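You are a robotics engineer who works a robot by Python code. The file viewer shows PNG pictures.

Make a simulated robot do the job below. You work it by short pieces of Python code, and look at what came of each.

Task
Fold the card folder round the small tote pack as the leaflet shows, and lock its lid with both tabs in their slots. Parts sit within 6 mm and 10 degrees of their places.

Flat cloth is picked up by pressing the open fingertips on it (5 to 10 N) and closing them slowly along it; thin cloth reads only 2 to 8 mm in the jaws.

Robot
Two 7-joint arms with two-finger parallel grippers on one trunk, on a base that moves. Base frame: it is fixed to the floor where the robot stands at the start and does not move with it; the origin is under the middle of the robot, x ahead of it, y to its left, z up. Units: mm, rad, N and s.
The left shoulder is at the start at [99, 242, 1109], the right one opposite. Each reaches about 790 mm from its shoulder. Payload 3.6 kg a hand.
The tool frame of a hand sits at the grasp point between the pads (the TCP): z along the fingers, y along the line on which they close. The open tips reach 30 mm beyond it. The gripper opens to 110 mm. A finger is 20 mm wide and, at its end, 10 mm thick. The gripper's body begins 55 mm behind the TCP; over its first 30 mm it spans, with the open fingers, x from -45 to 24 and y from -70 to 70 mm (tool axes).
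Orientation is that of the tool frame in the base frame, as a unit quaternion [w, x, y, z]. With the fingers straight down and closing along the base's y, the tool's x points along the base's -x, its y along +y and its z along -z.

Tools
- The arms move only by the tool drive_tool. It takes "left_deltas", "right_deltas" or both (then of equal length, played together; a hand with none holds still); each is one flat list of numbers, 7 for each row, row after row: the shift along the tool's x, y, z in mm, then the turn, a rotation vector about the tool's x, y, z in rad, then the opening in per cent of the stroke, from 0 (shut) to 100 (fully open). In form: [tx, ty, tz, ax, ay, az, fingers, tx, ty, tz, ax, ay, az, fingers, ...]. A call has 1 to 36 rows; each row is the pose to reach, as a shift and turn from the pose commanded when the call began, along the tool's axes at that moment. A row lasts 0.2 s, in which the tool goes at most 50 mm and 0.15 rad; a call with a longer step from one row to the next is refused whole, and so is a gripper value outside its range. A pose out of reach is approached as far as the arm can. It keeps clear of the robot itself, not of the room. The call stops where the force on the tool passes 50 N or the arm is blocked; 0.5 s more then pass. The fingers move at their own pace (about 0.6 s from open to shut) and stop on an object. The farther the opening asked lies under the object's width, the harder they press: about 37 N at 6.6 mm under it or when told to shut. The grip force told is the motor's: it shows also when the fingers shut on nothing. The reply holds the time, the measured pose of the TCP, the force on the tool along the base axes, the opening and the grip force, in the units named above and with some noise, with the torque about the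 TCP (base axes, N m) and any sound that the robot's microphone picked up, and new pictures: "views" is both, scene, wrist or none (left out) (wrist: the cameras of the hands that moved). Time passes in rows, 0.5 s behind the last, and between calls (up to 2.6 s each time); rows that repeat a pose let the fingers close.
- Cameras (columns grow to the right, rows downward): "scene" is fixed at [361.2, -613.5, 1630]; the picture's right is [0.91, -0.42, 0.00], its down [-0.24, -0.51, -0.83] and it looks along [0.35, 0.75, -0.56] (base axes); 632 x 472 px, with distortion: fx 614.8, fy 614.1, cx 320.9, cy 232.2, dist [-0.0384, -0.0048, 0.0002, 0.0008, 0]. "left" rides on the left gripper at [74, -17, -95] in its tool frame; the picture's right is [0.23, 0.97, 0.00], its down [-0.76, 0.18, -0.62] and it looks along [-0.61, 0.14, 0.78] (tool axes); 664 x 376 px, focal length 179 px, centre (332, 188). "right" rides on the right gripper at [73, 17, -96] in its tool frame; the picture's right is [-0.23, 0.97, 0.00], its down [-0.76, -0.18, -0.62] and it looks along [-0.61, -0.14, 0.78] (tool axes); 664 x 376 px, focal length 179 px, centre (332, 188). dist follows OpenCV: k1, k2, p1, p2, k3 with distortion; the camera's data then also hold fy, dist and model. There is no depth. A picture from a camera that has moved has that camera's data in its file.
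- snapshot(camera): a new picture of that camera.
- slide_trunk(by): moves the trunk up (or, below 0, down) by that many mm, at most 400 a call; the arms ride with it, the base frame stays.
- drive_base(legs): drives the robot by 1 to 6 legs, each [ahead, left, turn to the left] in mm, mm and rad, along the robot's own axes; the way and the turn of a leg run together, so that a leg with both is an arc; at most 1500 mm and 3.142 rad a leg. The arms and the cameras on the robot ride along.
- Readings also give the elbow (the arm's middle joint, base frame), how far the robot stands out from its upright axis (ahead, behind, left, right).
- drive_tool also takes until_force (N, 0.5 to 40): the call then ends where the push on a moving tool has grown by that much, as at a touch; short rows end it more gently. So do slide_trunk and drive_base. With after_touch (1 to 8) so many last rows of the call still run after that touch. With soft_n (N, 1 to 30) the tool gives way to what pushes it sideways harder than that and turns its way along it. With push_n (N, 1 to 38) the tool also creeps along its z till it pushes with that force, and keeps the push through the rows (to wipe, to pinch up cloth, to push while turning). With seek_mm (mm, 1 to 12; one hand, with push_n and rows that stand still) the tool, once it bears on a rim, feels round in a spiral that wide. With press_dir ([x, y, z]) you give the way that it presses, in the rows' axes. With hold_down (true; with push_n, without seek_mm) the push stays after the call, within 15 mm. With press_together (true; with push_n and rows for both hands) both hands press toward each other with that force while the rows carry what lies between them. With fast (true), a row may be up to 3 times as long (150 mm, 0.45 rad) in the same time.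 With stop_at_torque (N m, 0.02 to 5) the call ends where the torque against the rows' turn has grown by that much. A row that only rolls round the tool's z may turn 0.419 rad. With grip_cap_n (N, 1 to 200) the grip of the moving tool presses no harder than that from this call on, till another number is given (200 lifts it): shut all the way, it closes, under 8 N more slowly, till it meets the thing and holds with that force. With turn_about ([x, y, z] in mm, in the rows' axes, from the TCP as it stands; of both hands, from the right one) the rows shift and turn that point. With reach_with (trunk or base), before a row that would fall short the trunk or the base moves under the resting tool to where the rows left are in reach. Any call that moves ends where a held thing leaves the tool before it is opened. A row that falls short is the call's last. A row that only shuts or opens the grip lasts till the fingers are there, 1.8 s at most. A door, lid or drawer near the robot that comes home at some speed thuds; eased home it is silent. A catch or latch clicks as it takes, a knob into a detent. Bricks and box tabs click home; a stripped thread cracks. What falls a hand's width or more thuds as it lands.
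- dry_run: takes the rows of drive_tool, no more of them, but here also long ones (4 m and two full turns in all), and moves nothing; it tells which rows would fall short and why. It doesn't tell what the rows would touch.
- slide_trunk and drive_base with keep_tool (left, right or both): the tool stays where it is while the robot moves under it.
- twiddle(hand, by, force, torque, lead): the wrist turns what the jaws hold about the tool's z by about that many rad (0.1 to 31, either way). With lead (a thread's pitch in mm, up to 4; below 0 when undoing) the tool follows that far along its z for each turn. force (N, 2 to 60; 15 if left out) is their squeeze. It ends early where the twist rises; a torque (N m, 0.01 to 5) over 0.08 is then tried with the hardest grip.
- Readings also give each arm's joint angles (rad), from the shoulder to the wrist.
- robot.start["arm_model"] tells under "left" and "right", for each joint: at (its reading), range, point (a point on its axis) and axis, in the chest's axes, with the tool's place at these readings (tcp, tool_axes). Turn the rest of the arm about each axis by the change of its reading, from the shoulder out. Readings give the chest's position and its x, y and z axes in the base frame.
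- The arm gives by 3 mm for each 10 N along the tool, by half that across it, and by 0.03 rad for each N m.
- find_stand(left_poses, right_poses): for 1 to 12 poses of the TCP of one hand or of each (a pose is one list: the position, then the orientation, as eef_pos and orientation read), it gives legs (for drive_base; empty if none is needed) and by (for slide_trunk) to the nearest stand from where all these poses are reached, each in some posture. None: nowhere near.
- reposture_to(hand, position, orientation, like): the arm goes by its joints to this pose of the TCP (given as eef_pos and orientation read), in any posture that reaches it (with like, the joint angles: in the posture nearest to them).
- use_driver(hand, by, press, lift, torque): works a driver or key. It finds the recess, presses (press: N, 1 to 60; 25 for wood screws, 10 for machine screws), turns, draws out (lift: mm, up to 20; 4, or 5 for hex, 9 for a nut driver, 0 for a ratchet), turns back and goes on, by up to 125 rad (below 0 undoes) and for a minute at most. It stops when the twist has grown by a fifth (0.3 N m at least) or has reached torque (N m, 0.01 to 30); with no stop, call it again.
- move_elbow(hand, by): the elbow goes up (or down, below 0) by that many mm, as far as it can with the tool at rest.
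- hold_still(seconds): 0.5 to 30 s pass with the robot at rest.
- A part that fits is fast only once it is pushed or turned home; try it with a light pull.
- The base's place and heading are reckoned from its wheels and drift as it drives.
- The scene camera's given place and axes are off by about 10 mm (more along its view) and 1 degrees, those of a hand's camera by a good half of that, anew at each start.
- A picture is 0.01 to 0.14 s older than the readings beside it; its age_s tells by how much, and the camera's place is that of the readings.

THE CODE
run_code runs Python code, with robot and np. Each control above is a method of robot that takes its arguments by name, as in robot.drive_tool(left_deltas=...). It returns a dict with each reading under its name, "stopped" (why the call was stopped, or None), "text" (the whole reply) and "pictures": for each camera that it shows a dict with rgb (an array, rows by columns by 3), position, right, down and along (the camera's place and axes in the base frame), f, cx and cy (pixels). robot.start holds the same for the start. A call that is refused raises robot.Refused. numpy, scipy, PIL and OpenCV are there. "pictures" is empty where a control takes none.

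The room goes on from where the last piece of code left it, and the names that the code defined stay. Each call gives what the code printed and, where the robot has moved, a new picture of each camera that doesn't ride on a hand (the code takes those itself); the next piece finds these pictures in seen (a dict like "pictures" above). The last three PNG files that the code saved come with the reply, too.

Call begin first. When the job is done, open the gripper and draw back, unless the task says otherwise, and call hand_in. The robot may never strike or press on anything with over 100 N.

Request:
begin()

```text
The code runs in /workdir/runs/start0.
t: 0.0
left_eef_pos: [366.0, 391.4, 1117.3]
left_orientation: [0.0, 0.0, 1.0, 0.0]
left_wrist_force: [0.1, -0.8, 0.6]
left_wrist_torque: [0.03, 0.01, 0.02]
left_grip_width: 110.0
left_finger_force: 0.0
left_joint angles: [0.417, 2.271, 0.044, 2.042, 2.861, -1.791, 0.942]
left_elbow: [91.5, 479.4, 1310.8]
right_eef_pos: [518.9, -428.2, 1105.4]
right_orientation: [0.0, 0.0, 1.0, 0.0]
right_wrist_force: [0.2, 0.2, -0.8]
right_wrist_torque: [0.0, 0.01, -0.04]
right_grip_width: 110.0
right_finger_force: 0.1
right_joint angles: [2.213, 1.059, -1.573, 1.408, -2.461, 2.573, 2.478]
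right_elbow: [264.1, -494.8, 1185.0]
trunk travel left (down, up): [-227.0, 537.0]
robot x, y, heading: [-1.1, -0.1, -0.004]
stands out: [577.0, 280.0, 556.0, 561.0]
chest position: [79.9, -0.4, 1113.4]
chest axes: [[0.9751, 0.0, -0.2216], [0.0, 1.0, 0.0], [0.2216, 0.0, 0.9751]]
at 0 s; pictures: scene
```

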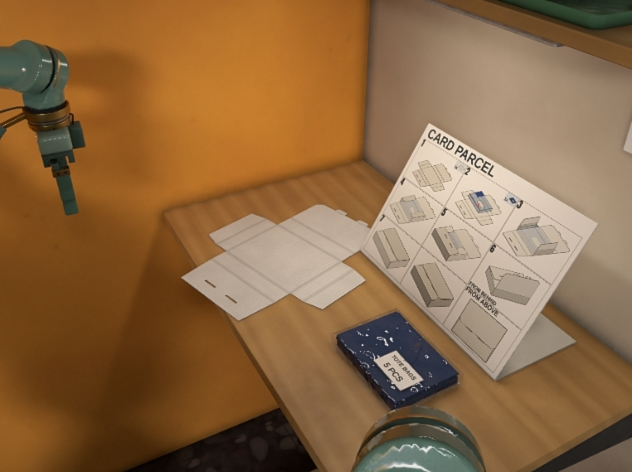

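```python
from PIL import Image
import cv2, json
s=robot.start
print({k:v for k,v in s.items() if k not in('pictures','text')})
for k,p in s['pictures'].items():
    print(k,{a:b for a,b in p.items() if a!='rgb'})
p=robot.snapshot(camera='scene')['pictures']['scene']
im=Image.fromarray(p['rgb'])
im.crop((350,110,610,390)).resize((1300,1400),Image.LANCZOS).save('leaf.png')
im.crop((160,180,480,420)).resize((1280,960),Image.LANCZOS).save('card.png')
l=robot.snapshot(camera='left')['pictures']['left'];r=robot.snapshot(camera='right')['pictures']['right']
Image.fromarray(np.vstack([l['rgb'],r['rgb']])).save('wr.png')
```

```text
{'stopped': None, 't': 0.0, 'left_eef_pos': [366.0, 391.4, 1117.3], 'left_orientation': [0.0, 0.0, 1.0, 0.0], 'left_wrist_force': [0.1, -0.8, 0.6], 'left_wrist_torque': [0.03, 0.01, 0.02], 'left_grip_width': 110.0, 'left_finger_force': 0.0, 'left_joint angles': [0.417, 2.271, 0.044, 2.042, 2.861, -1.791, 0.942], 'left_elbow': [91.5, 479.4, 1310.8], 'right_eef_pos': [518.9, -428.2, 1105.4], 'right_orientation': [0.0, 0.0, 1.0, 0.0], 'right_wrist_force': [0.2, 0.2, -0.8], 'right_wrist_torque': [0.0, 0.01, -0.04], 'right_grip_width': 110.0, 'right_finger_force': 0.1, 'right_joint angles': [2.213, 1.059, -1.573, 1.408, -2.461, 2.573, 2.478], 'right_elbow': [264.1, -494.8, 1185.0], 'trunk travel left (down, up)': [-227.0, 537.0], 'robot x, y, heading': [-1.1, -0.1, -0.004], 'stands out': [577.0, 280.0, 556.0, 561.0], 'chest position': [79.9, -0.4, 1113.4], 'chest axes': [[0.9751, 0.0, -0.2216], [0.0, 1.0, 0.0], [0.2216, 0.0, 0.9751]], 'arm_model': {'left': {'at': [0.41661, 2.2705, 0.04398, 2.04134, 2.8599, -1.79123, 0.94248], 'range': [[-1.15192, 2.96706], [-0.40143, 2.56563], [-2.56563, 2.56563], [0.03491, 2.51327], [-2.86234, 2.86234], [-2.86234, 2.86234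], [-3.00197, 3.00197]], 'point': [[19.4, 173.7, 0.2], [19.4, 241.7, 0.2], [-5.0, 313.3, 55.3], [-35.8, 479.6, 196.6], [54.1, 464.8, 228.8], [234.3, 391.9, 252.6], [246.6, 392.0, 198.9]], 'axis': [[0.0, -1.0, 0.0], [0.9142, 0.0, 0.4052], [0.2609, -0.765, -0.5888], [0.3499, 0.6434, -0.6809], [-0.9202, 0.3721, -0.1213], [-0.7935, -0.5101, 0.3319], [-0.2223, -0.0004, 0.975]], 'slides': [False, False, False, False, False, False, False], 'tcp': [276.6, 392.0, 67.3], 'tool_axes': [[-0.975, -0.0013, -0.2223], [-0.0013, 1.0, 0.0001], [0.2223, 0.0004, -0.975]]}, 'right': {'at': [2.2136, 1.05872, -1.57184, 1.40813, -2.46109, 2.57314, 2.47924], 'range': [[-1.15192, 2.96706], [-0.40143, 2.56563], [-2.56563, 2.56563], [0.03491, 2.51327], [-2.86234, 2.86234], [-2.86234, 2.86234], [-3.00197, 3.00197]], 'point': [[19.4, -173.7, 0.2], [19.4, -241.7, 0.2], [56.1, -323.3, 27.7], [162.1, -499.4, 107.1], [239.4, -495.2, 165.0], [386.7, -428.2, 275.2], [398.9, -428.1, 221.6]], 'axis': [[0.0, -1.0, 0.0], [0.5998, 0.0, -0.8002], [0.3921, -0.8717, 0.294], [-0.5991, 0.0005, 0.8007], [0.7524, 0.3424, 0.5628], [0.6303, 0.6829, -0.3694], [0.2218, 0.0003, -0.9751]], 'slides': [False, False, False, False, False, False, False], 'tcp': [428.9, -428.1, 89.9], 'tool_axes': [[-0.9751, 0.0002, -0.2218], [0.0001, 1.0, 0.0003], [0.2218, 0.0003, -0.9751]]}}}
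scene {'position': array([ 361.2, -613.5, 1630. ]), 'right': array([ 0.9071, -0.421 ,  0.    ]), 'down': array([-0.2365, -0.5096, -0.8273]), 'along': array([ 0.3483,  0.7504, -0.5618]), 'f': 614.8, 'cx': 320.9, 'cy': 232.2, 'fy': 614.1, 'dist': array([-0.0384, -0.0048,  0.0002,  0.0008,  0.    ]), 'model': 'radial', 'age_s': 0.032}
right {'position': array([ 447. , -409.3, 1201. ]), 'right': array([0.2266, 0.974 , 0.0011]), 'down': array([ 0.7618, -0.1779,  0.6229]), 'along': array([ 0.6068, -0.1403, -0.7823]), 'f': 178.7, 'cx': 332.0, 'cy': 188.0, 'age_s': 0.026}
left {'position': array([ 290.6,  374.1, 1211.7]), 'right': array([-2.277e-01,  9.738e-01,  2.000e-04]), 'down': array([0.7614, 0.1779, 0.6232]), 'along': array([ 0.6069,  0.1421, -0.782 ]), 'f': 178.7, 'cx': 332.0, 'cy': 188.0, 'age_s': 0.037}
at 0 s; pictures: leaf.png, card.png, wr.png
```

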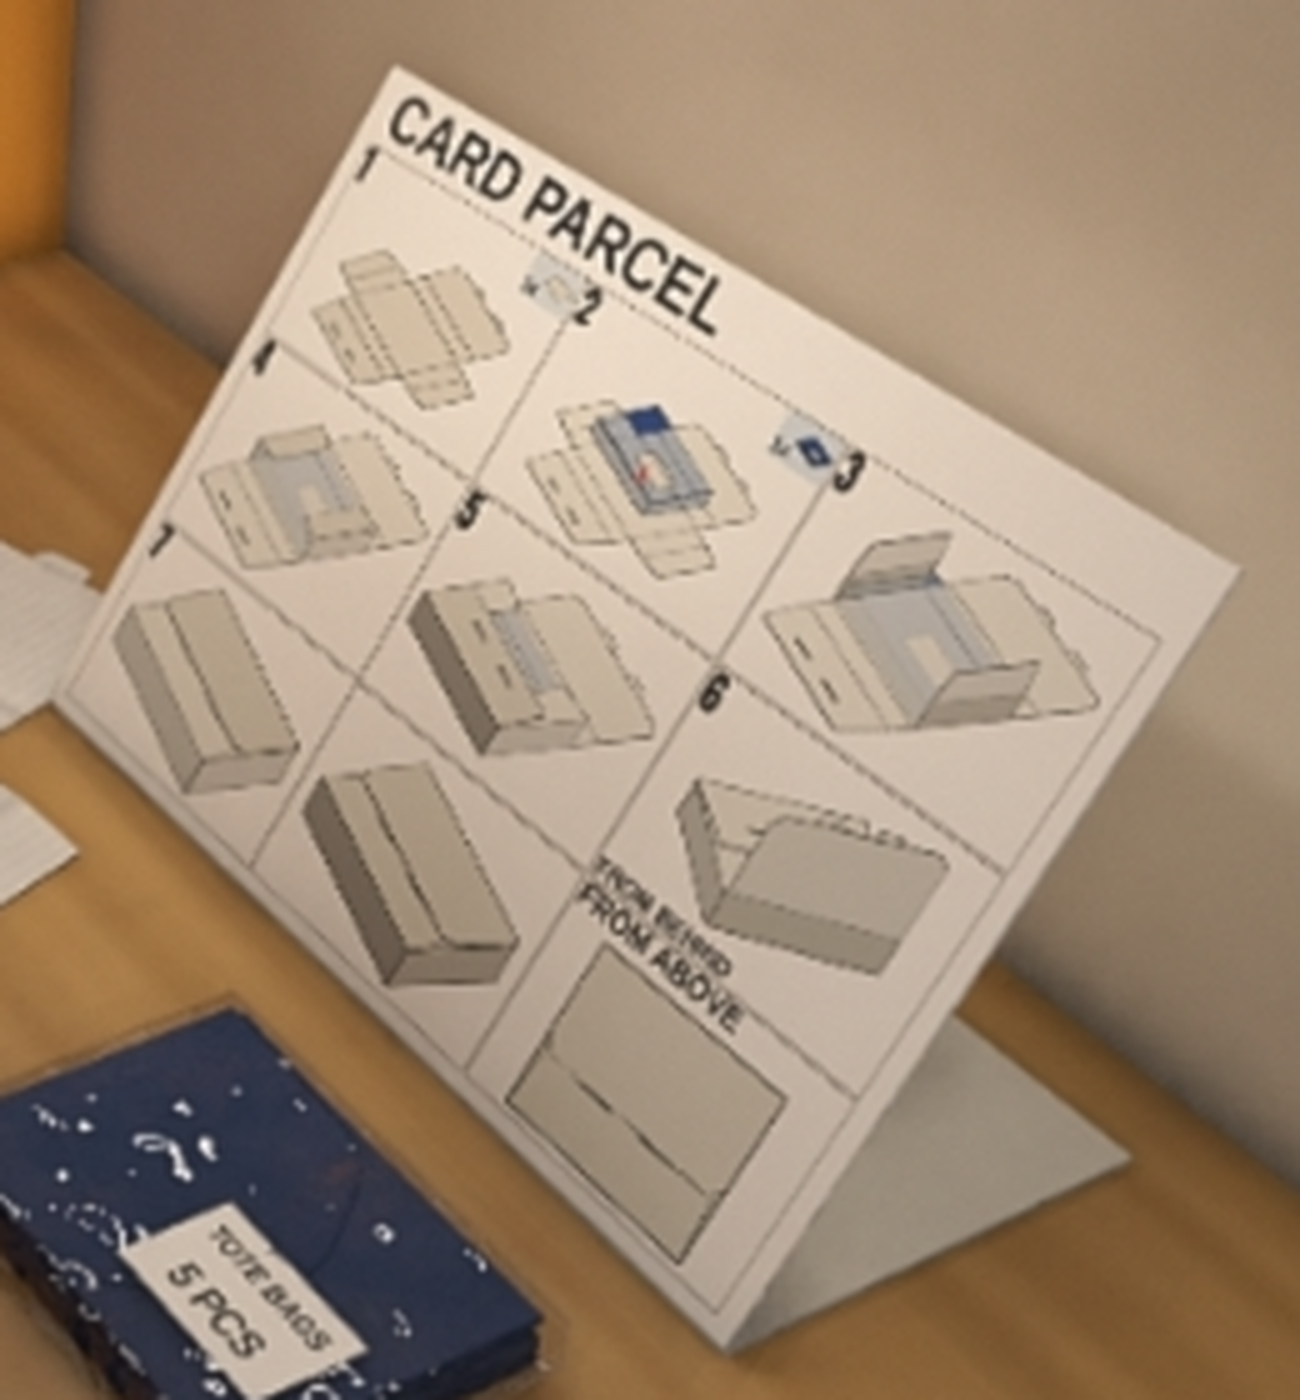

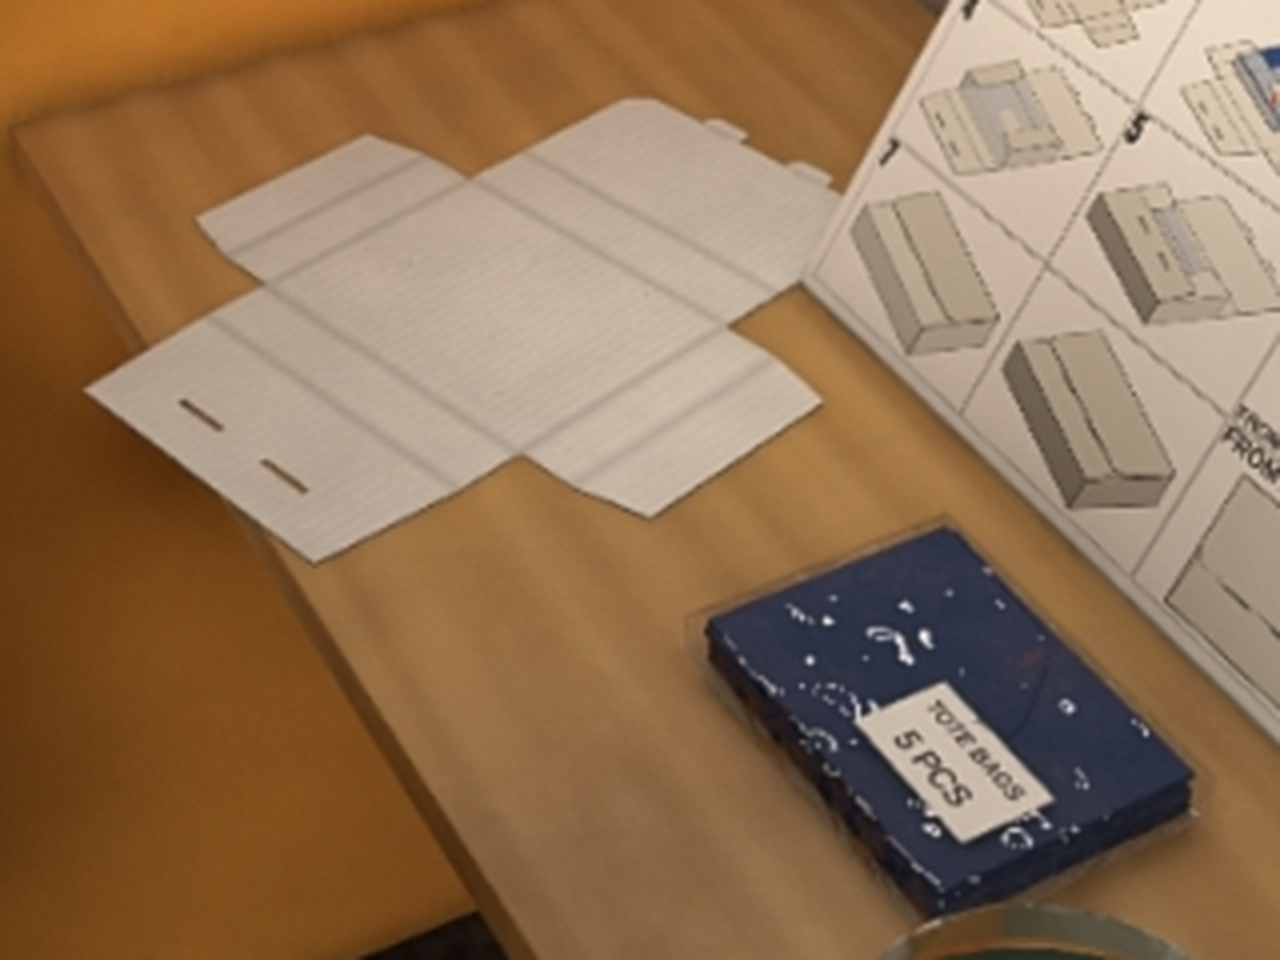

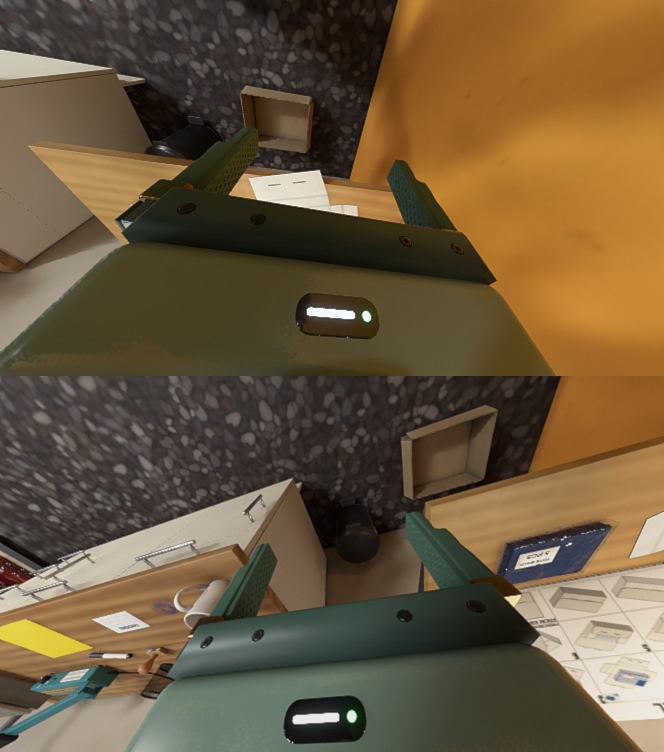

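```python
from scipy.spatial.transform import Rotation as Rot
np.set_printoptions(precision=1,suppress=True)
def ray(p,u,v):
    fy=p.get('fy',p['f'])
    if 'dist' in p and p['dist'] is not None:
        K=np.array([[p['f'],0,p['cx']],[0,fy,p['cy']],[0,0,1.]])
        x,y=cv2.undistortPoints(np.array([[[u,v]]],float),K,np.array(p['dist']))[0,0]
    else: x,y=(u-p['cx'])/p['f'],(v-p['cy'])/fy
    d=np.array(p['along'])+x*np.array(p['right'])+y*np.array(p['down'])
    return np.array(p['position'],float),d/np.linalg.norm(d)
def onz(p,u,v,z):
    o,d=ray(p,u,v);return o+d*(z-o[2])/d[2]
def proj(p,X):
    X=np.atleast_2d(X)-np.array(p['position'])
    z=X@p['along'];x=X@p['right']/z;y=X@p['down']/z
    if 'dist' in p and p['dist'] is not None:
        k1,k2,p1,p2,k3=p['dist'];r2=x*x+y*y;g=1+k1*r2+k2*r2*r2+k3*r2**3
        x,y=x*g+2*p1*x*y+p2*(r2+2*x*x),y*g+p1*(r2+2*y*y)+2*p2*x*y
    return np.c_[p['cx']+p['f']*x,p['cy']+p.get('fy',p['f'])*y]
def tri(obs):
    A=np.zeros((3,3));b=np.zeros(3);rs=[]
    for p,u,v in obs:
        o,d=ray(p,u,v);M=np.eye(3)-np.outer(d,d);A+=M;b+=M@o;rs.append((o,M))
    X=np.linalg.solve(A,b);return X,[round(float(np.linalg.norm(M@(X-o))),1) for o,M in rs]
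sc0=p;l0=l;r0=r
c=lambda u,v:(160+(u+.5)/4-.5,180+(v+.5)/4-.5)
print(tri([(p,*c(85,390)),(l,320,170)]))
print(tri([(p,*c(316,563)),(l,249,177)]))
print(tri([(p,*c(316,563)),(r,631,557-376)]))
print(tri([(p,*c(708,628)),(r,612,524-376)]))
Image.fromarray(l['rgb']).crop((200,120,420,240)).resize((1320,720),Image.LANCZOS).save('a.png')
Image.fromarray(r['rgb']).crop((400,50,664,376)).resize((1056,1304),Image.LANCZOS).rotate(180).save('b.png')
```

```text
(array([518.2, 398. , 854.1]), [2.9, 2.9])
(array([584.3, 231.3, 847.3]), [1.7, 1.7])
(array([ 530.3, -169.4, 1135.8]), [72.8, 72.8])
(array([710.8,  70.6, 892.3]), [2.3, 2.3])
at 0 s; pictures: a.png, b.png
```

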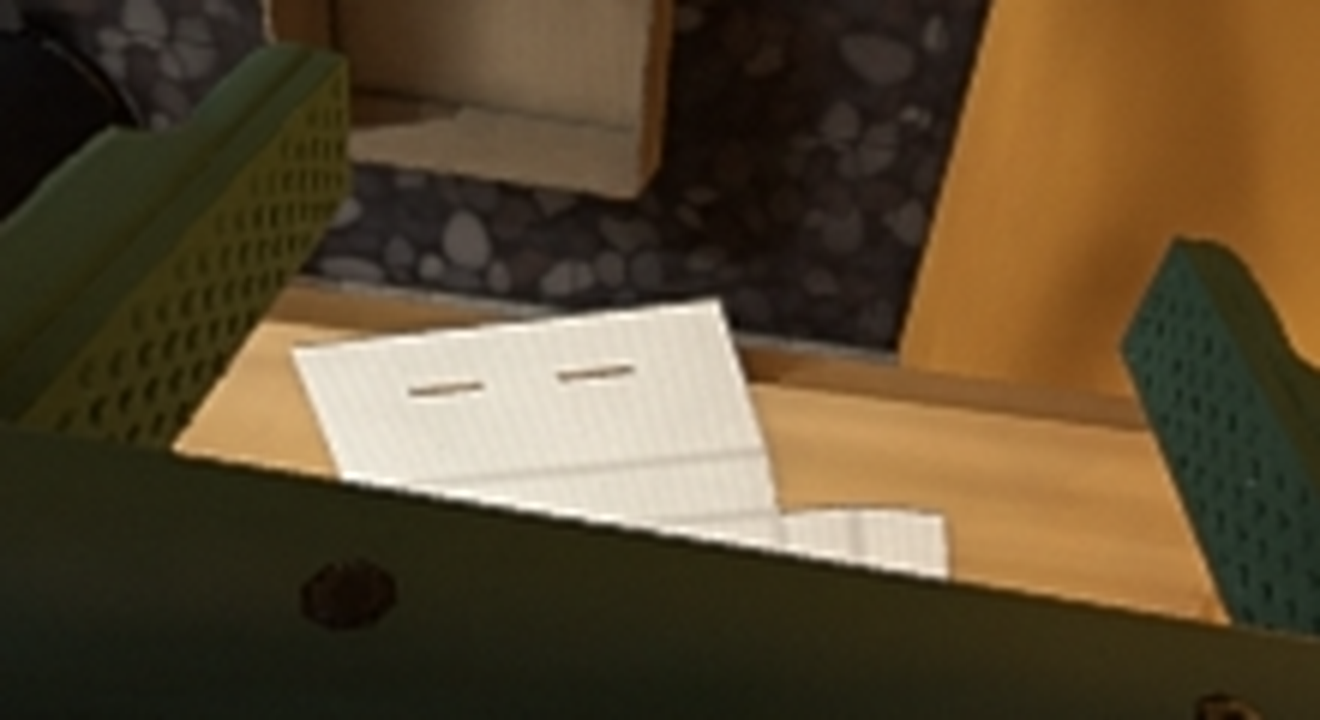

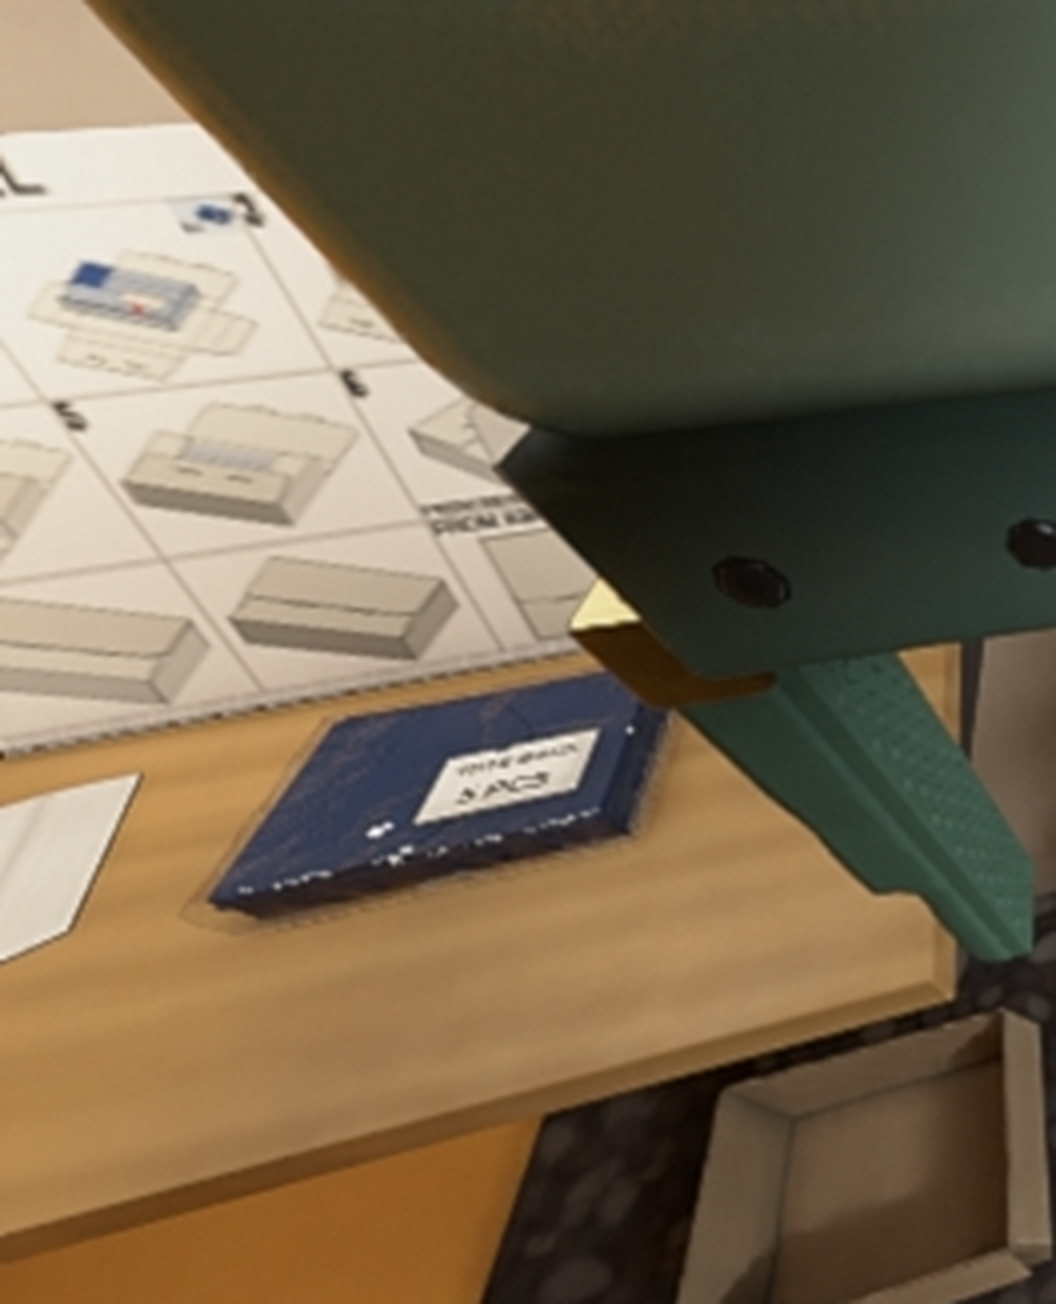

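```python
pts={'slotflap L':(85,390),'slotflap R':(316,563),'fold2L':(212,316),'fold2R':(458,487),'base nL':(265,285),'base fL':(472,180),'base fR':(728,326),'base nR':(521,455),
'Lflap n':(196,217),'Lflap f':(366,135),'Lf fold n':(222,257),'Lf fold f':(424,156),'Rflap n':(650,517),'Rflap f':(822,402),'Rf fold n':(578,489),'Rf fold f':(776,357),
'lid fold L':(523,153),'lid fold R':(780,294),'lid corner':(640,95),'tab1a':(715,119),'tab1b':(747,133),'tab2a':(800,161),'tab2b':(833,178),
'slot1a':(183,401),'slot1b':(222,430),'slot2a':(263,461),'slot2b':(306,492),'table corner':(15,128),'table edge':(560,960),'leaf L':(803,280)}
for k,v in pts.items(): print(k,onz(p,*c(*v),850))
for k,v in {'pk nL':(708,628),'pk fL':(945,527),'pk fR':(1193,775),'pk nR':(942,895)}.items(): print(k,onz(p,*c(*v),878))
for k,v in {'leafR':(496,380),'foot':(576,342),'wall corner':(364,160),'back':(632,372)}.items(): print(k,onz(p,*v,850))
def topview(p,z,x0,x1,y0,y1,s=2,name=None,grid=50):
    xs=np.arange(x1,x0,-1/s);ys=np.arange(y1,y0,-1/s)
    Y,X=np.meshgrid(ys,xs)
    P=np.c_[X.ravel(),Y.ravel(),np.full(X.size,z)]
    uv=proj(p,P).astype(np.float32)
    bad=((P-p['position'])@p['along'])<1
    uv[bad]=-100
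    im=cv2.remap(p['rgb'],uv[:,0].reshape(X.shape),uv[:,1].reshape(X.shape),cv2.INTER_CUBIC)
    if grid:
        for x in range(int(np.ceil(x0/grid)*grid),int(x1),grid):
            cv2.putText(im,str(x),(2,int((x1-x)*s)),0,.4,(255,0,0),1)
            for y in range(int(np.ceil(y0/grid)*grid),int(y1),grid):
                cv2.drawMarker(im,(int((y1-y)*s),int((x1-x)*s)),(255,0,0),0,5,1)
        for y in range(int(np.ceil(y0/grid)*grid),int(y1),grid):
            cv2.putText(im,str(y),(int((y1-y)*s),12),0,.4,(255,0,0),1)
    if name: Image.fromarray(im).save(name)
    return im
topview(p,850,450,1200,-300,700,1.3,'a.png');
```

```text
slotflap L [516.3 400.5 850. ]
slotflap R [581.9 227.  850. ]
fold2L [593.7 434.5 850. ]
fold2R [661.9 249.8 850. ]
base nL [627.9 449.6 850. ]
base fL [767.5 498.4 850. ]
base fR [838.6 311.2 850. ]
base nR [698.9 259.3 850. ]
Lflap n [612.5 528.8 850. ]
Lflap f [728.4 569.9 850. ]
Lf fold n [614.4 484.8 850. ]
Lf fold f [751.5 534.  850. ]
Rflap n [737.1 190.8 850. ]
Rflap f [853.2 233.7 850. ]
Rf fold n [714.1 224.  850. ]
Rf fold f [849.3 276.7 850. ]
lid fold L [805.1 512.6 850. ]
lid fold R [876.8 325.1 850. ]
lid corner [894.4 542.7 850. ]
tab1a [923.6 498.9 850. ]
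tab1b [933.8 476.9 850. ]
tab2a [948.  436.8 850. ]
tab2b [956.9 412.9 850. ]
slot1a [559.4 370.7 850. ]
slot1b [570.6 339.9 850. ]
slot2a [582.  308.3 850. ]
slot2b [593.8 277.2 850. ]
table corner [541.  665.7 850. ]
table edge [594.9 -30.8 850. ]
leaf L [894.1 331.3 850. ]
pk nL [715.7  85.3 878. ]
pk fL [843.2  98.8 878. ]
pk fR [857.3 -75.2 878. ]
pk nR [732.8 -85.5 878. ]
leafR [924.9 -94.7 850. ]
foot [1112.6  -83.8  850. ]
wall corner [1099.7  697.8  850. ]
back [1147.1 -180.5  850. ]
at 0 s; pictures: a.png
```

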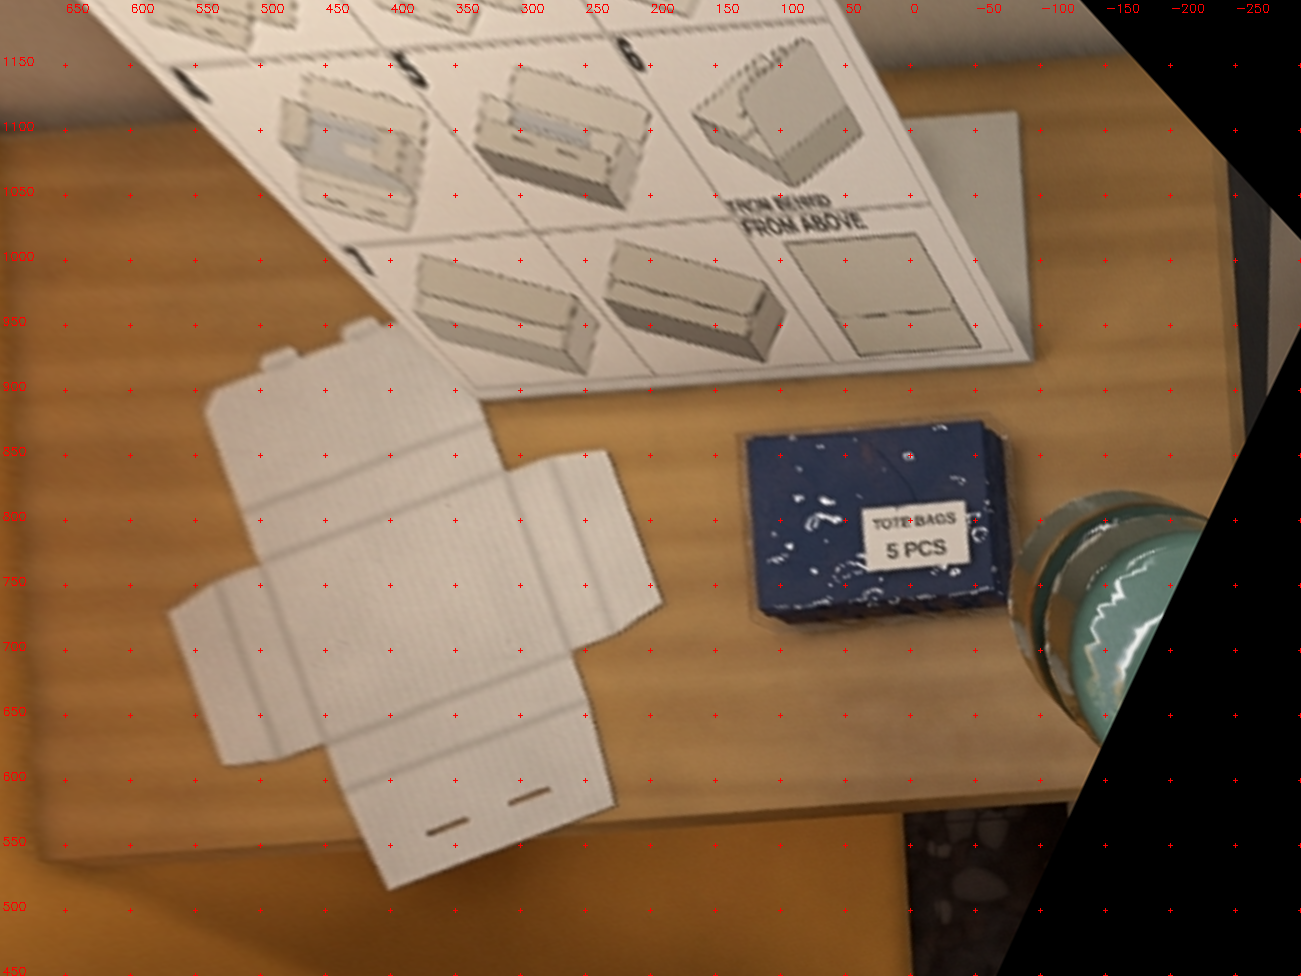

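```python
for k,v in {'box a':(243,87),'box b':(312,97),'box c':(310,152),'box d':(245,140)}.items(): print(k,onz(l,*v,100))
for k,v in {'wall a':(395,0),'wall b':(350,179)}.items(): print(k,onz(l,*v,0))
for k,v in {'box a':(402,437-376),'box b':(497,407-376),'box c':(487,477-376),'box d':(405,498-376),'bin':(357,545-376)}.items(): print(k,onz(r,*v,100))
for k,v in {'tabl corner':(424,560-376),'tab e':(663,447-376),'desk2':(240,547-376)}.items(): print(k,onz(r,*v,850))
ST=dict(robot.start)
def upd(r):
    for k,v in r.items():
        if k not in('pictures','text'): ST[k]=v
    return r
def q2R(q): return Rot.from_quat([q[1],q[2],q[3],q[0]]).as_matrix()
def R2q(R):
    q=Rot.from_matrix(R).as_quat();return [float(q[3]),float(q[0]),float(q[1]),float(q[2])]
def meas(h): return np.array(ST[h+'_eef_pos'],float),q2R(ST[h+'_orientation'])
def Rz(d): return Rot.from_euler('z',d,degrees=True).as_matrix()
def Ry(d): return Rot.from_euler('y',d,degrees=True).as_matrix()
def Rx(d): return Rot.from_euler('x',d,degrees=True).as_matrix()
RD=np.diag([-1.,1,-1])
r_=robot.hold_still(seconds=0.5);upd(r_);print(r_['text'])
print(robot.dry_run(right_deltas=[-200,300,0,0,-0.5,0,100]))
```

```text
box a [574.8 -60.5 100. ]
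box b [538. 316. 100.]
box c [880.5 357.4 100. ]
box d [891.5 -70.6 100. ]
wall a [ 59.3 625.5   0. ]
wall b [1103.4  718.6    0. ]
box a [585.6 -78.7 100. ]
box b [568.6 349.3 100. ]
box c [886.  393.8 100. ]
box d [901.8 -57.5 100. ]
bin [1170.5 -390.   100. ]
tabl corner [ 758.6 -248.2  850. ]
tab e [602.9 116.7 850. ]
desk2 [ 621.1 -669.7  850. ]
t: 0.5
left_eef_pos: [366.0, 391.4, 1117.4]
left_orientation: [0.0, 0.0, 1.0, 0.0]
left_wrist_force: [-0.2, -0.3, 0.2]
left_mean force: [-0.2, 0.03, -0.04]
left_wrist_torque: [-0.02, 0.0, -0.03]
left_grip_width: 110.0
left_finger_force: 0.1
left_joint angles: [0.417, 2.271, 0.044, 2.042, 2.861, -1.791, 0.942]
left_elbow: [91.5, 479.4, 1310.8]
right_eef_pos: [518.9, -428.2, 1105.4]
right_orientation: [0.0, 0.0, 1.0, 0.0]
right_wrist_force: [0.0, -0.5, 0.6]
right_mean force: [0.28, -0.15, 0.5]
right_wrist_torque: [0.03, 0.02, -0.01]
right_grip_width: 110.0
right_finger_force: 0.0
right_joint angles: [2.213, 1.059, -1.573, 1.408, -2.461, 2.573, 2.478]
right_elbow: [264.1, -494.8, 1185.0]
trunk travel left (down, up): [-227.0, 537.0]
robot x, y, heading: [-1.1, -0.1, -0.004]
stands out: [577.0, 280.0, 556.0, 561.0]
chest position: [79.9, -0.4, 1113.4]
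chest axes: [[0.9751, 0.0, -0.2216], [0.0, 1.0, 0.0], [0.2216, 0.0, 0.9751]]
{'stopped': None, 'text': 'right hand would fall short: row 1 (row 1: joint 5, 7 at its end (1 is at the shoulder); short by 24.0 mm and 0.035 rad; another posture of the arm reaches the last pose; with reach_with the robot looks for a place from which the rows are in reach)', 'right hand would fall short': 'row 1 (row 1: joint 5, 7 at its end (1 is at the shoulder); short by 24.0 mm and 0.035 rad; another posture of the arm reaches the last pose; with reach_with the robot looks for a place from which the rows are in reach)', 'pictures': {}}
at 1 s; pictures: scene
```

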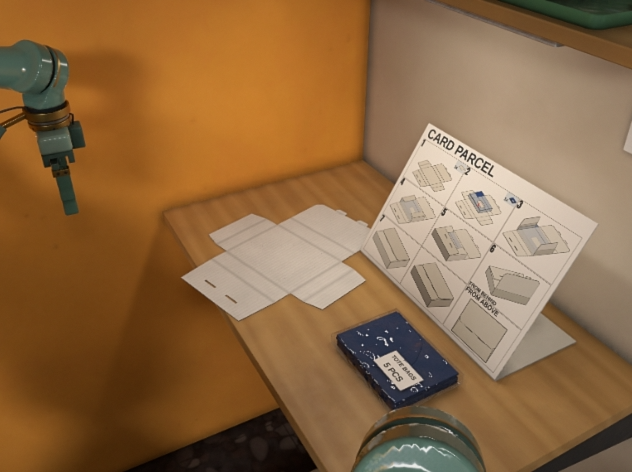

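```python
AM=robot.start['arm_model']
def chest():
    return np.array(ST['chest position'],float),np.array(ST['chest axes'],float).T
def fk(h,q,ch=None):
    m=AM[h];R=np.eye(3);t=np.zeros(3);P=[];A=[]
    for i in range(7):
        a=np.array(m['axis'][i]);a=a/np.linalg.norm(a);pt=np.array(m['point'][i])
        P.append(R@pt+t);A.append(R@a)
        Ri=Rot.from_rotvec(a*(q[i]-m['at'][i])).as_matrix()
        t=t+R@(pt-Ri@pt);R=R@Ri
    c0,C=ch if ch is not None else chest()
    return c0+C@(R@np.array(m['tcp'])+t),C@R@np.array(m['tool_axes']).T,np.array(P)@C.T+c0,np.array(A)@C.T
for h in('left','right'):
    a=fk(h,ST[h+'_joint angles']);print(a[0],ST[h+'_eef_pos']);print(a[1].round(2));print(a[2]);print(ST[h+'_elbow'])
def ik(h,p,R,q0,ch=None,it=150,pull=None):
    q=np.array(q0,float);rg=np.array(AM[h]['range']);lo,hi=rg[:,0]+.03,rg[:,1]-.03
    for _ in range(it):
        x,Q,P,A=fk(h,q,ch)
        e=np.r_[p-x,200*Rot.from_matrix(R@Q.T).as_rotvec()]
        if np.linalg.norm(e)<.3:break
        J=np.vstack([np.cross(A,x-P).T,200*A.T])
        free=np.ones(7,bool)
        for k in range(3):
            Jf=J*free
            dq=Jf.T@np.linalg.solve(Jf@Jf.T+100*np.eye(6),e)
            hit=((q<=lo)&(dq<0))|((q>=hi)&(dq>0))
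            if not hit.any():break
            free&=~hit
        dq*=min(1,.3/(np.abs(dq).max()+1e-9))
        q=np.clip(q+dq,lo,hi)
    return q,np.linalg.norm(e)
CMD={h:meas(h) for h in('left','right')}
GR={'left':100.,'right':100.}
def show(r,hs=('left','right')):
    s='t%.1f stop=%s'%(r.get('t',0),r.get('stopped'))
    for h in hs:
        s+='\n %s p=%s F=%s w=%s g=%s'%(h,r[h+'_eef_pos'],r.get(h+'_mean force',r[h+'_wrist_force']),r[h+'_grip_width'],r[h+'_finger_force'])
    for k in r:
        if any(w in k for w in('sound','short','heard','micro')): s+='\n !! %s: %s'%(k,r[k])
    print(s)
def rowsfor(h,poses,g):
    p0,R0=CMD[h];out=[]
    for i,(p,R) in enumerate(poses):
        gi=g[i] if hasattr(g,'__len__') else g
        out+=list(R0.T@(p-p0))+list(Rot.from_matrix(R0.T@R).as_rotvec())+[gi]
    return [float(x) for x in out]
def interp(a,b,n):
    rv=Rot.from_matrix(b[1]@a[1].T).as_rotvec()
    return [(a[0]+(b[0]-a[0])*k/n,Rot.from_rotvec(rv*k/n).as_matrix()@a[1]) for k in range(1,n+1)]
def nsteps(a,b,mm,rad):
    return max(1,int(np.ceil(np.linalg.norm(b[0]-a[0])/mm)),int(np.ceil(np.linalg.norm(Rot.from_matrix(b[1]@a[1].T).as_rotvec())/rad)))
LAST={}
def play(P,G={},quiet=False,**kw):
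    n=max(len(v) for v in P.values())
    P={h:v+[v[-1]]*(n-len(v)) for h,v in P.items()}
    for i in range(0,n,36):
        args={}
        for h,v in P.items():
            g=G.get(h,GR[h]); g=g[i:i+36] if hasattr(g,'__len__') else g
            args[h+'_deltas']=rowsfor(h,v[i:i+36],g)
        r=upd(robot.drive_tool(**args,**kw));LAST['r']=r
        short=any('short' in k for k in r)
        for h,v in P.items():
            GR[h]=args[h+'_deltas'][-1]
            CMD[h]=v[i:i+36][-1]
            if r['stopped'] or short or 'push_n' in kw or 'soft_n' in kw: CMD[h]=meas(h)
        if r['stopped'] or short: break
    if not quiet or r['stopped'] or short: show(r,list(P))
    return r
def go(h,p=None,R=None,g=None,mm=30,rad=.12,d=None,hold=0,**kw):
    a=CMD[h];p=a[0] if p is None else np.array(p,float)
    if d is not None:p=p+np.array(d,float)
    b=(p,a[1] if R is None else R)
    return play({h:interp(a,b,nsteps(a,b,mm,rad))+[b]*hold},{} if g is None else {h:g},**kw)
def dry(h,poses):
    r=robot.dry_run(**{h+'_deltas':rowsfor(h,poses,GR[h])});print(r['text'])
def snap(cam,name=None,s=2):
    p=robot.snapshot(camera=cam)['pictures'][cam]
    if name:
        im=Image.fromarray(p['rgb'])
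        if cam!='scene': im=im.rotate(180)
        im.resize((int(im.width*s),int(im.height*s)),Image.LANCZOS).save(name)
    return p
for x in(800,850,900,950):
    for uv in((437,0),(632,70)):
        o,d=ray(sc0,*uv);print(x,o+d*(x-o[0])/d[0])
dry('left',[(np.array([600,380,1030.]),RD)])
```

```text
[ 364.3  391.3 1117.8] [366.0, 391.4, 1117.4]
[[-1. -0.  0.]
 [-0.  1. -0.]
 [-0. -0. -1.]]
[[  98.9  173.3 1109.3]
 [  98.9  241.3 1109.3]
 [  87.2  312.9 1168.5]
 [  88.5  479.1 1313.2]
 [ 183.2  464.3 1324.6]
 [ 364.2  391.3 1307.8]
 [ 364.3  391.4 1252.8]]
[91.5, 479.4, 1310.8]
[ 518.  -428.7 1105.4] [518.9, -428.2, 1105.4]
[[-1. -0. -0.]
 [-0.  1. -0.]
 [ 0. -0. -1.]]
[[  98.9 -174.1 1109.3]
 [  98.9 -242.1 1109.3]
 [ 140.7 -323.7 1127.9]
 [ 261.7 -499.8 1181.8]
 [ 350.  -495.7 1220.9]
 [ 518.2 -428.8 1295.5]
 [ 518.1 -428.7 1240.5]]
[264.1, -494.8, 1185.0]
800 [ 800.     7.6 1452.7]
800 [ 800.  -277.4 1459.5]
850 [ 850.    78.4 1432.5]
850 [ 850.  -239.1 1440.1]
900 [ 900.   149.1 1412.3]
900 [ 900.  -200.8 1420.7]
950 [ 950.   219.9 1392.1]
950 [ 950.  -162.5 1401.2]
every row is in reach
at 1 s; pictures: scene
```

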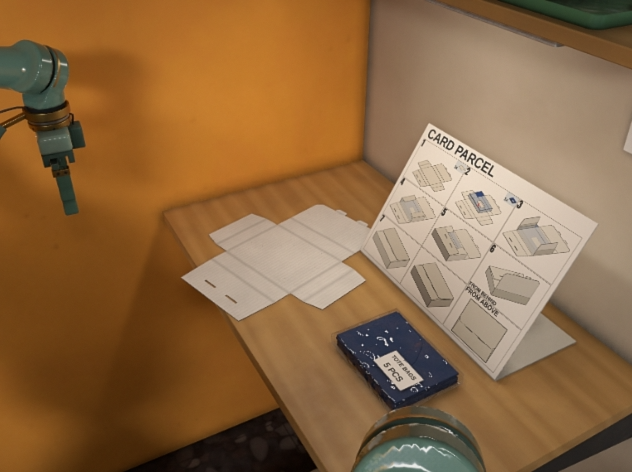

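```python
go('left',[620,370,1020],RD,mm=40)
print(ST['left_elbow'],ST['left_joint angles'],ST['chest position'])
l1=snap('left','a.png')
topview(l1,850,450,1000,100,650,2,'b.png');
```

```text
t2.4 stop=None
 left p=[620.7, 372.4, 1020.0] F=[-0.5, 0.2, 0.2] w=110.0 g=0.1
[334.2, 420.5, 1213.1] [-0.85, 2.464, 0.946, 1.065, 2.627, -1.833, 0.833] [80.2, -0.0, 1111.0]
at 2 s; pictures: scene, a.png, b.png
```

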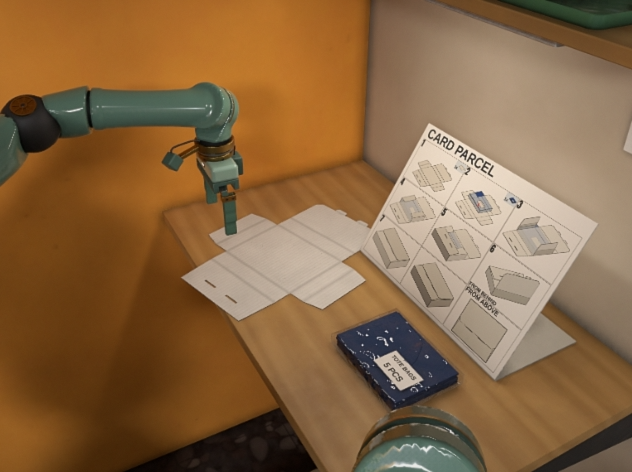

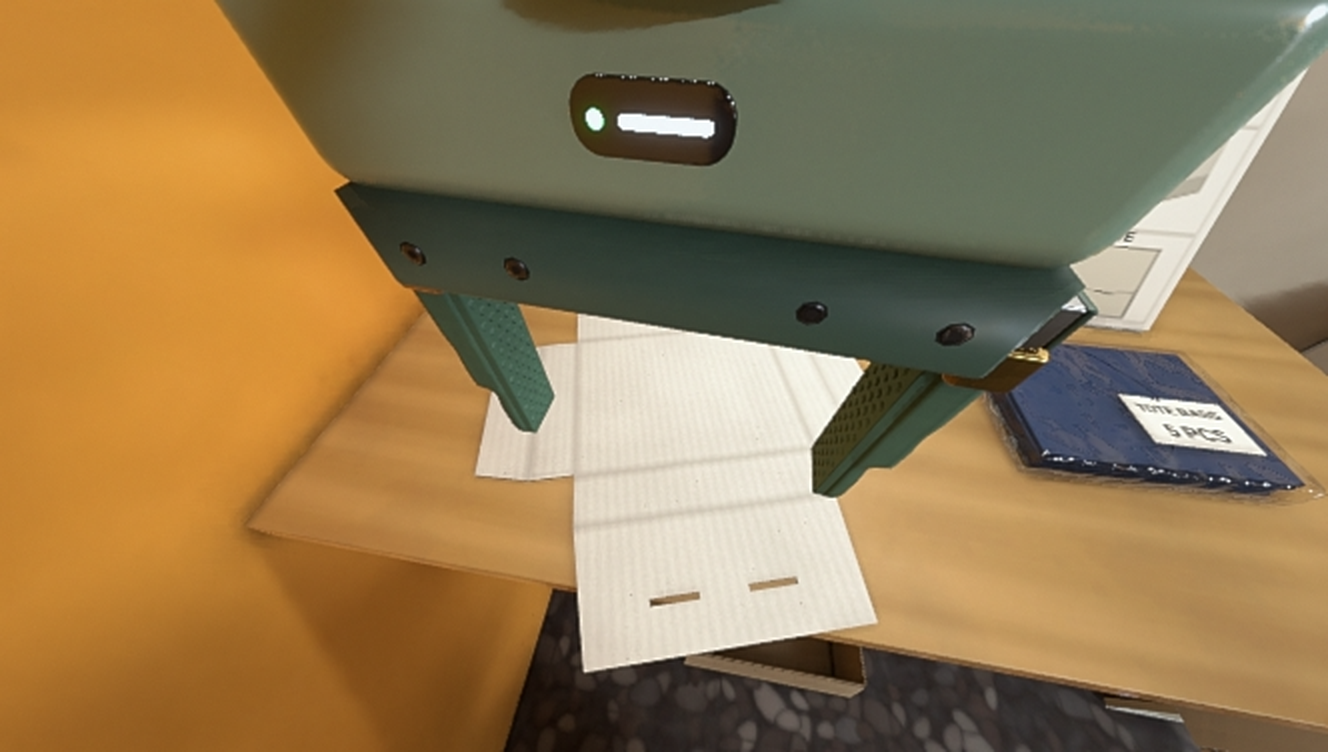

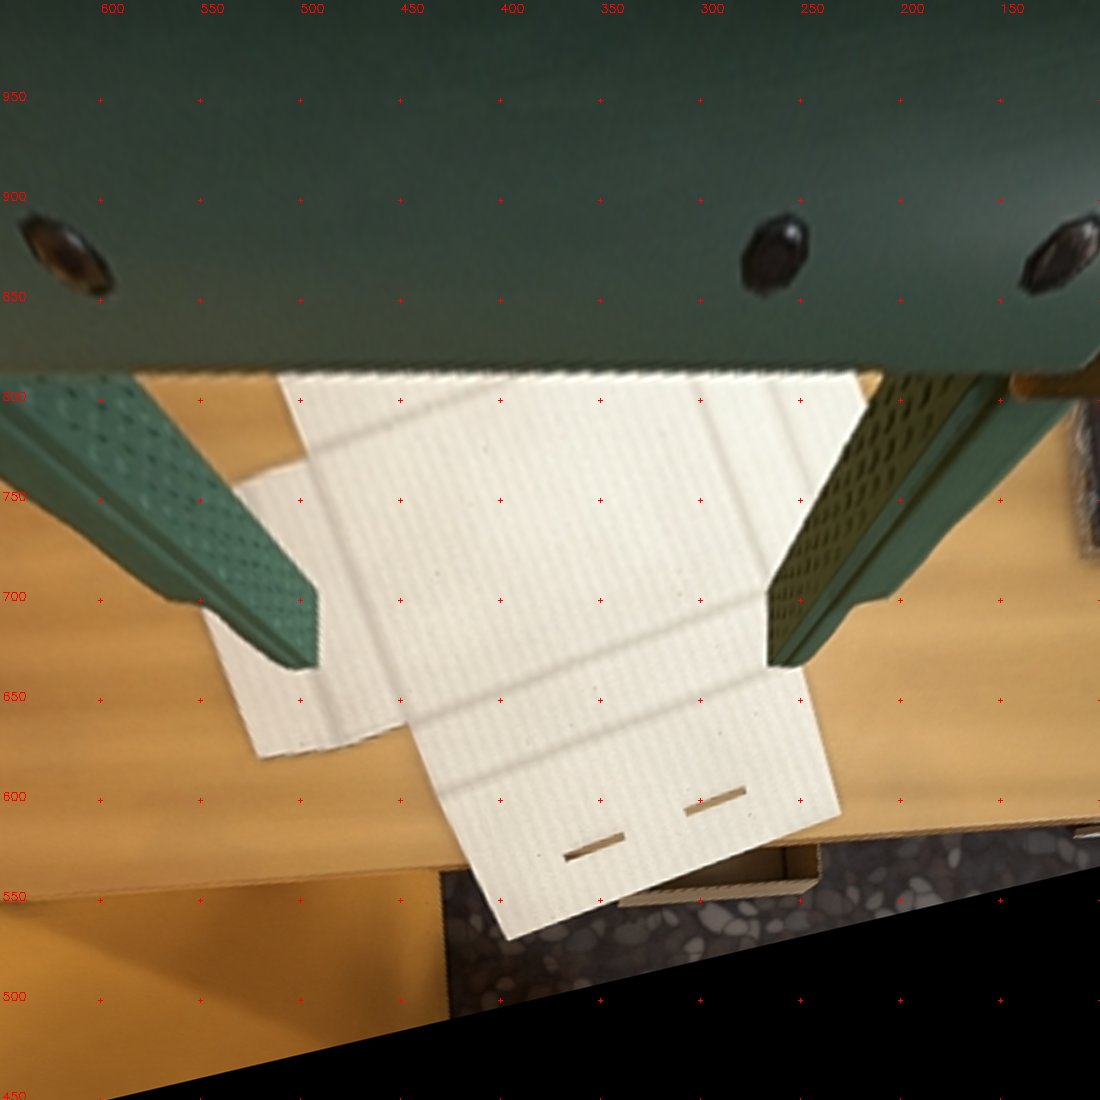

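```python
go('left',[620,300,960],RD,mm=40)
l2=snap('left','a.png')
go('left',[625,165,900],RD,g=0,mm=30,hold=2)
l3=snap('left')
r=go('left',[625,165,855],RD,mm=3,until_force=3)
print(r['text'])
```

```text
t4.0 stop=None
 left p=[617.8, 299.6, 959.6] F=[-0.3, -0.3, 0.2] w=110.0 g=0.0
t5.1 stop=None
 left p=[622.4, 237.1, 934.2] F=[0.0, -0.3, -0.2] w=0.0 g=29.1
t8.2 stop=None
 left p=[615.8, 241.8, 893.0] F=[0.4, 0.4, -0.4] w=0.0 g=28.7
t: 8.2
left_eef_pos: [615.8, 241.8, 893.0]
left_orientation: [0.005, 0.0, 1.0, -0.003]
left_wrist_force: [0.4, 0.4, -0.4]
left_wrist_torque: [0.0, -0.01, -0.01]
left_grip_width: 0.0
left_finger_force: 28.7
left_joint angles: [-1.147, 2.555, 1.173, 1.304, 2.272, -1.583, 1.127]
left_elbow: [372.4, 391.7, 1143.9]
left hand out of reach, approached as far as the arm can: row 14 (row 14: joint 1, 2 at its end (1 is at the shoulder); short by 4.0 mm and 0.0 rad)
right_eef_pos: [518.9, -427.3, 1105.1]
right_orientation: [0.0, 0.0, 1.0, 0.0]
right_wrist_force: [0.6, -0.5, -0.3]
right_wrist_torque: [0.01, -0.03, 0.02]
right_grip_width: 110.0
right_finger_force: 0.1
right_joint angles: [2.25, 1.058, -1.587, 1.405, -2.471, 2.601, 2.457]
right_elbow: [265.7, -499.9, 1176.8]
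left joints allow a turn about the tool's z of: [4.014, -1.745]
trunk travel left (down, up): [-222.0, 541.0]
robot x, y, heading: [-1.1, -0.1, -0.004]
stands out: [672.0, 280.0, 468.0, 561.0]
chest position: [83.5, 0.4, 1105.4]
chest axes: [[0.9732, 0.0, -0.23], [0.0, 1.0, 0.0001], [0.23, -0.0001, 0.9732]]
at 8 s; pictures: scene, a.png
```

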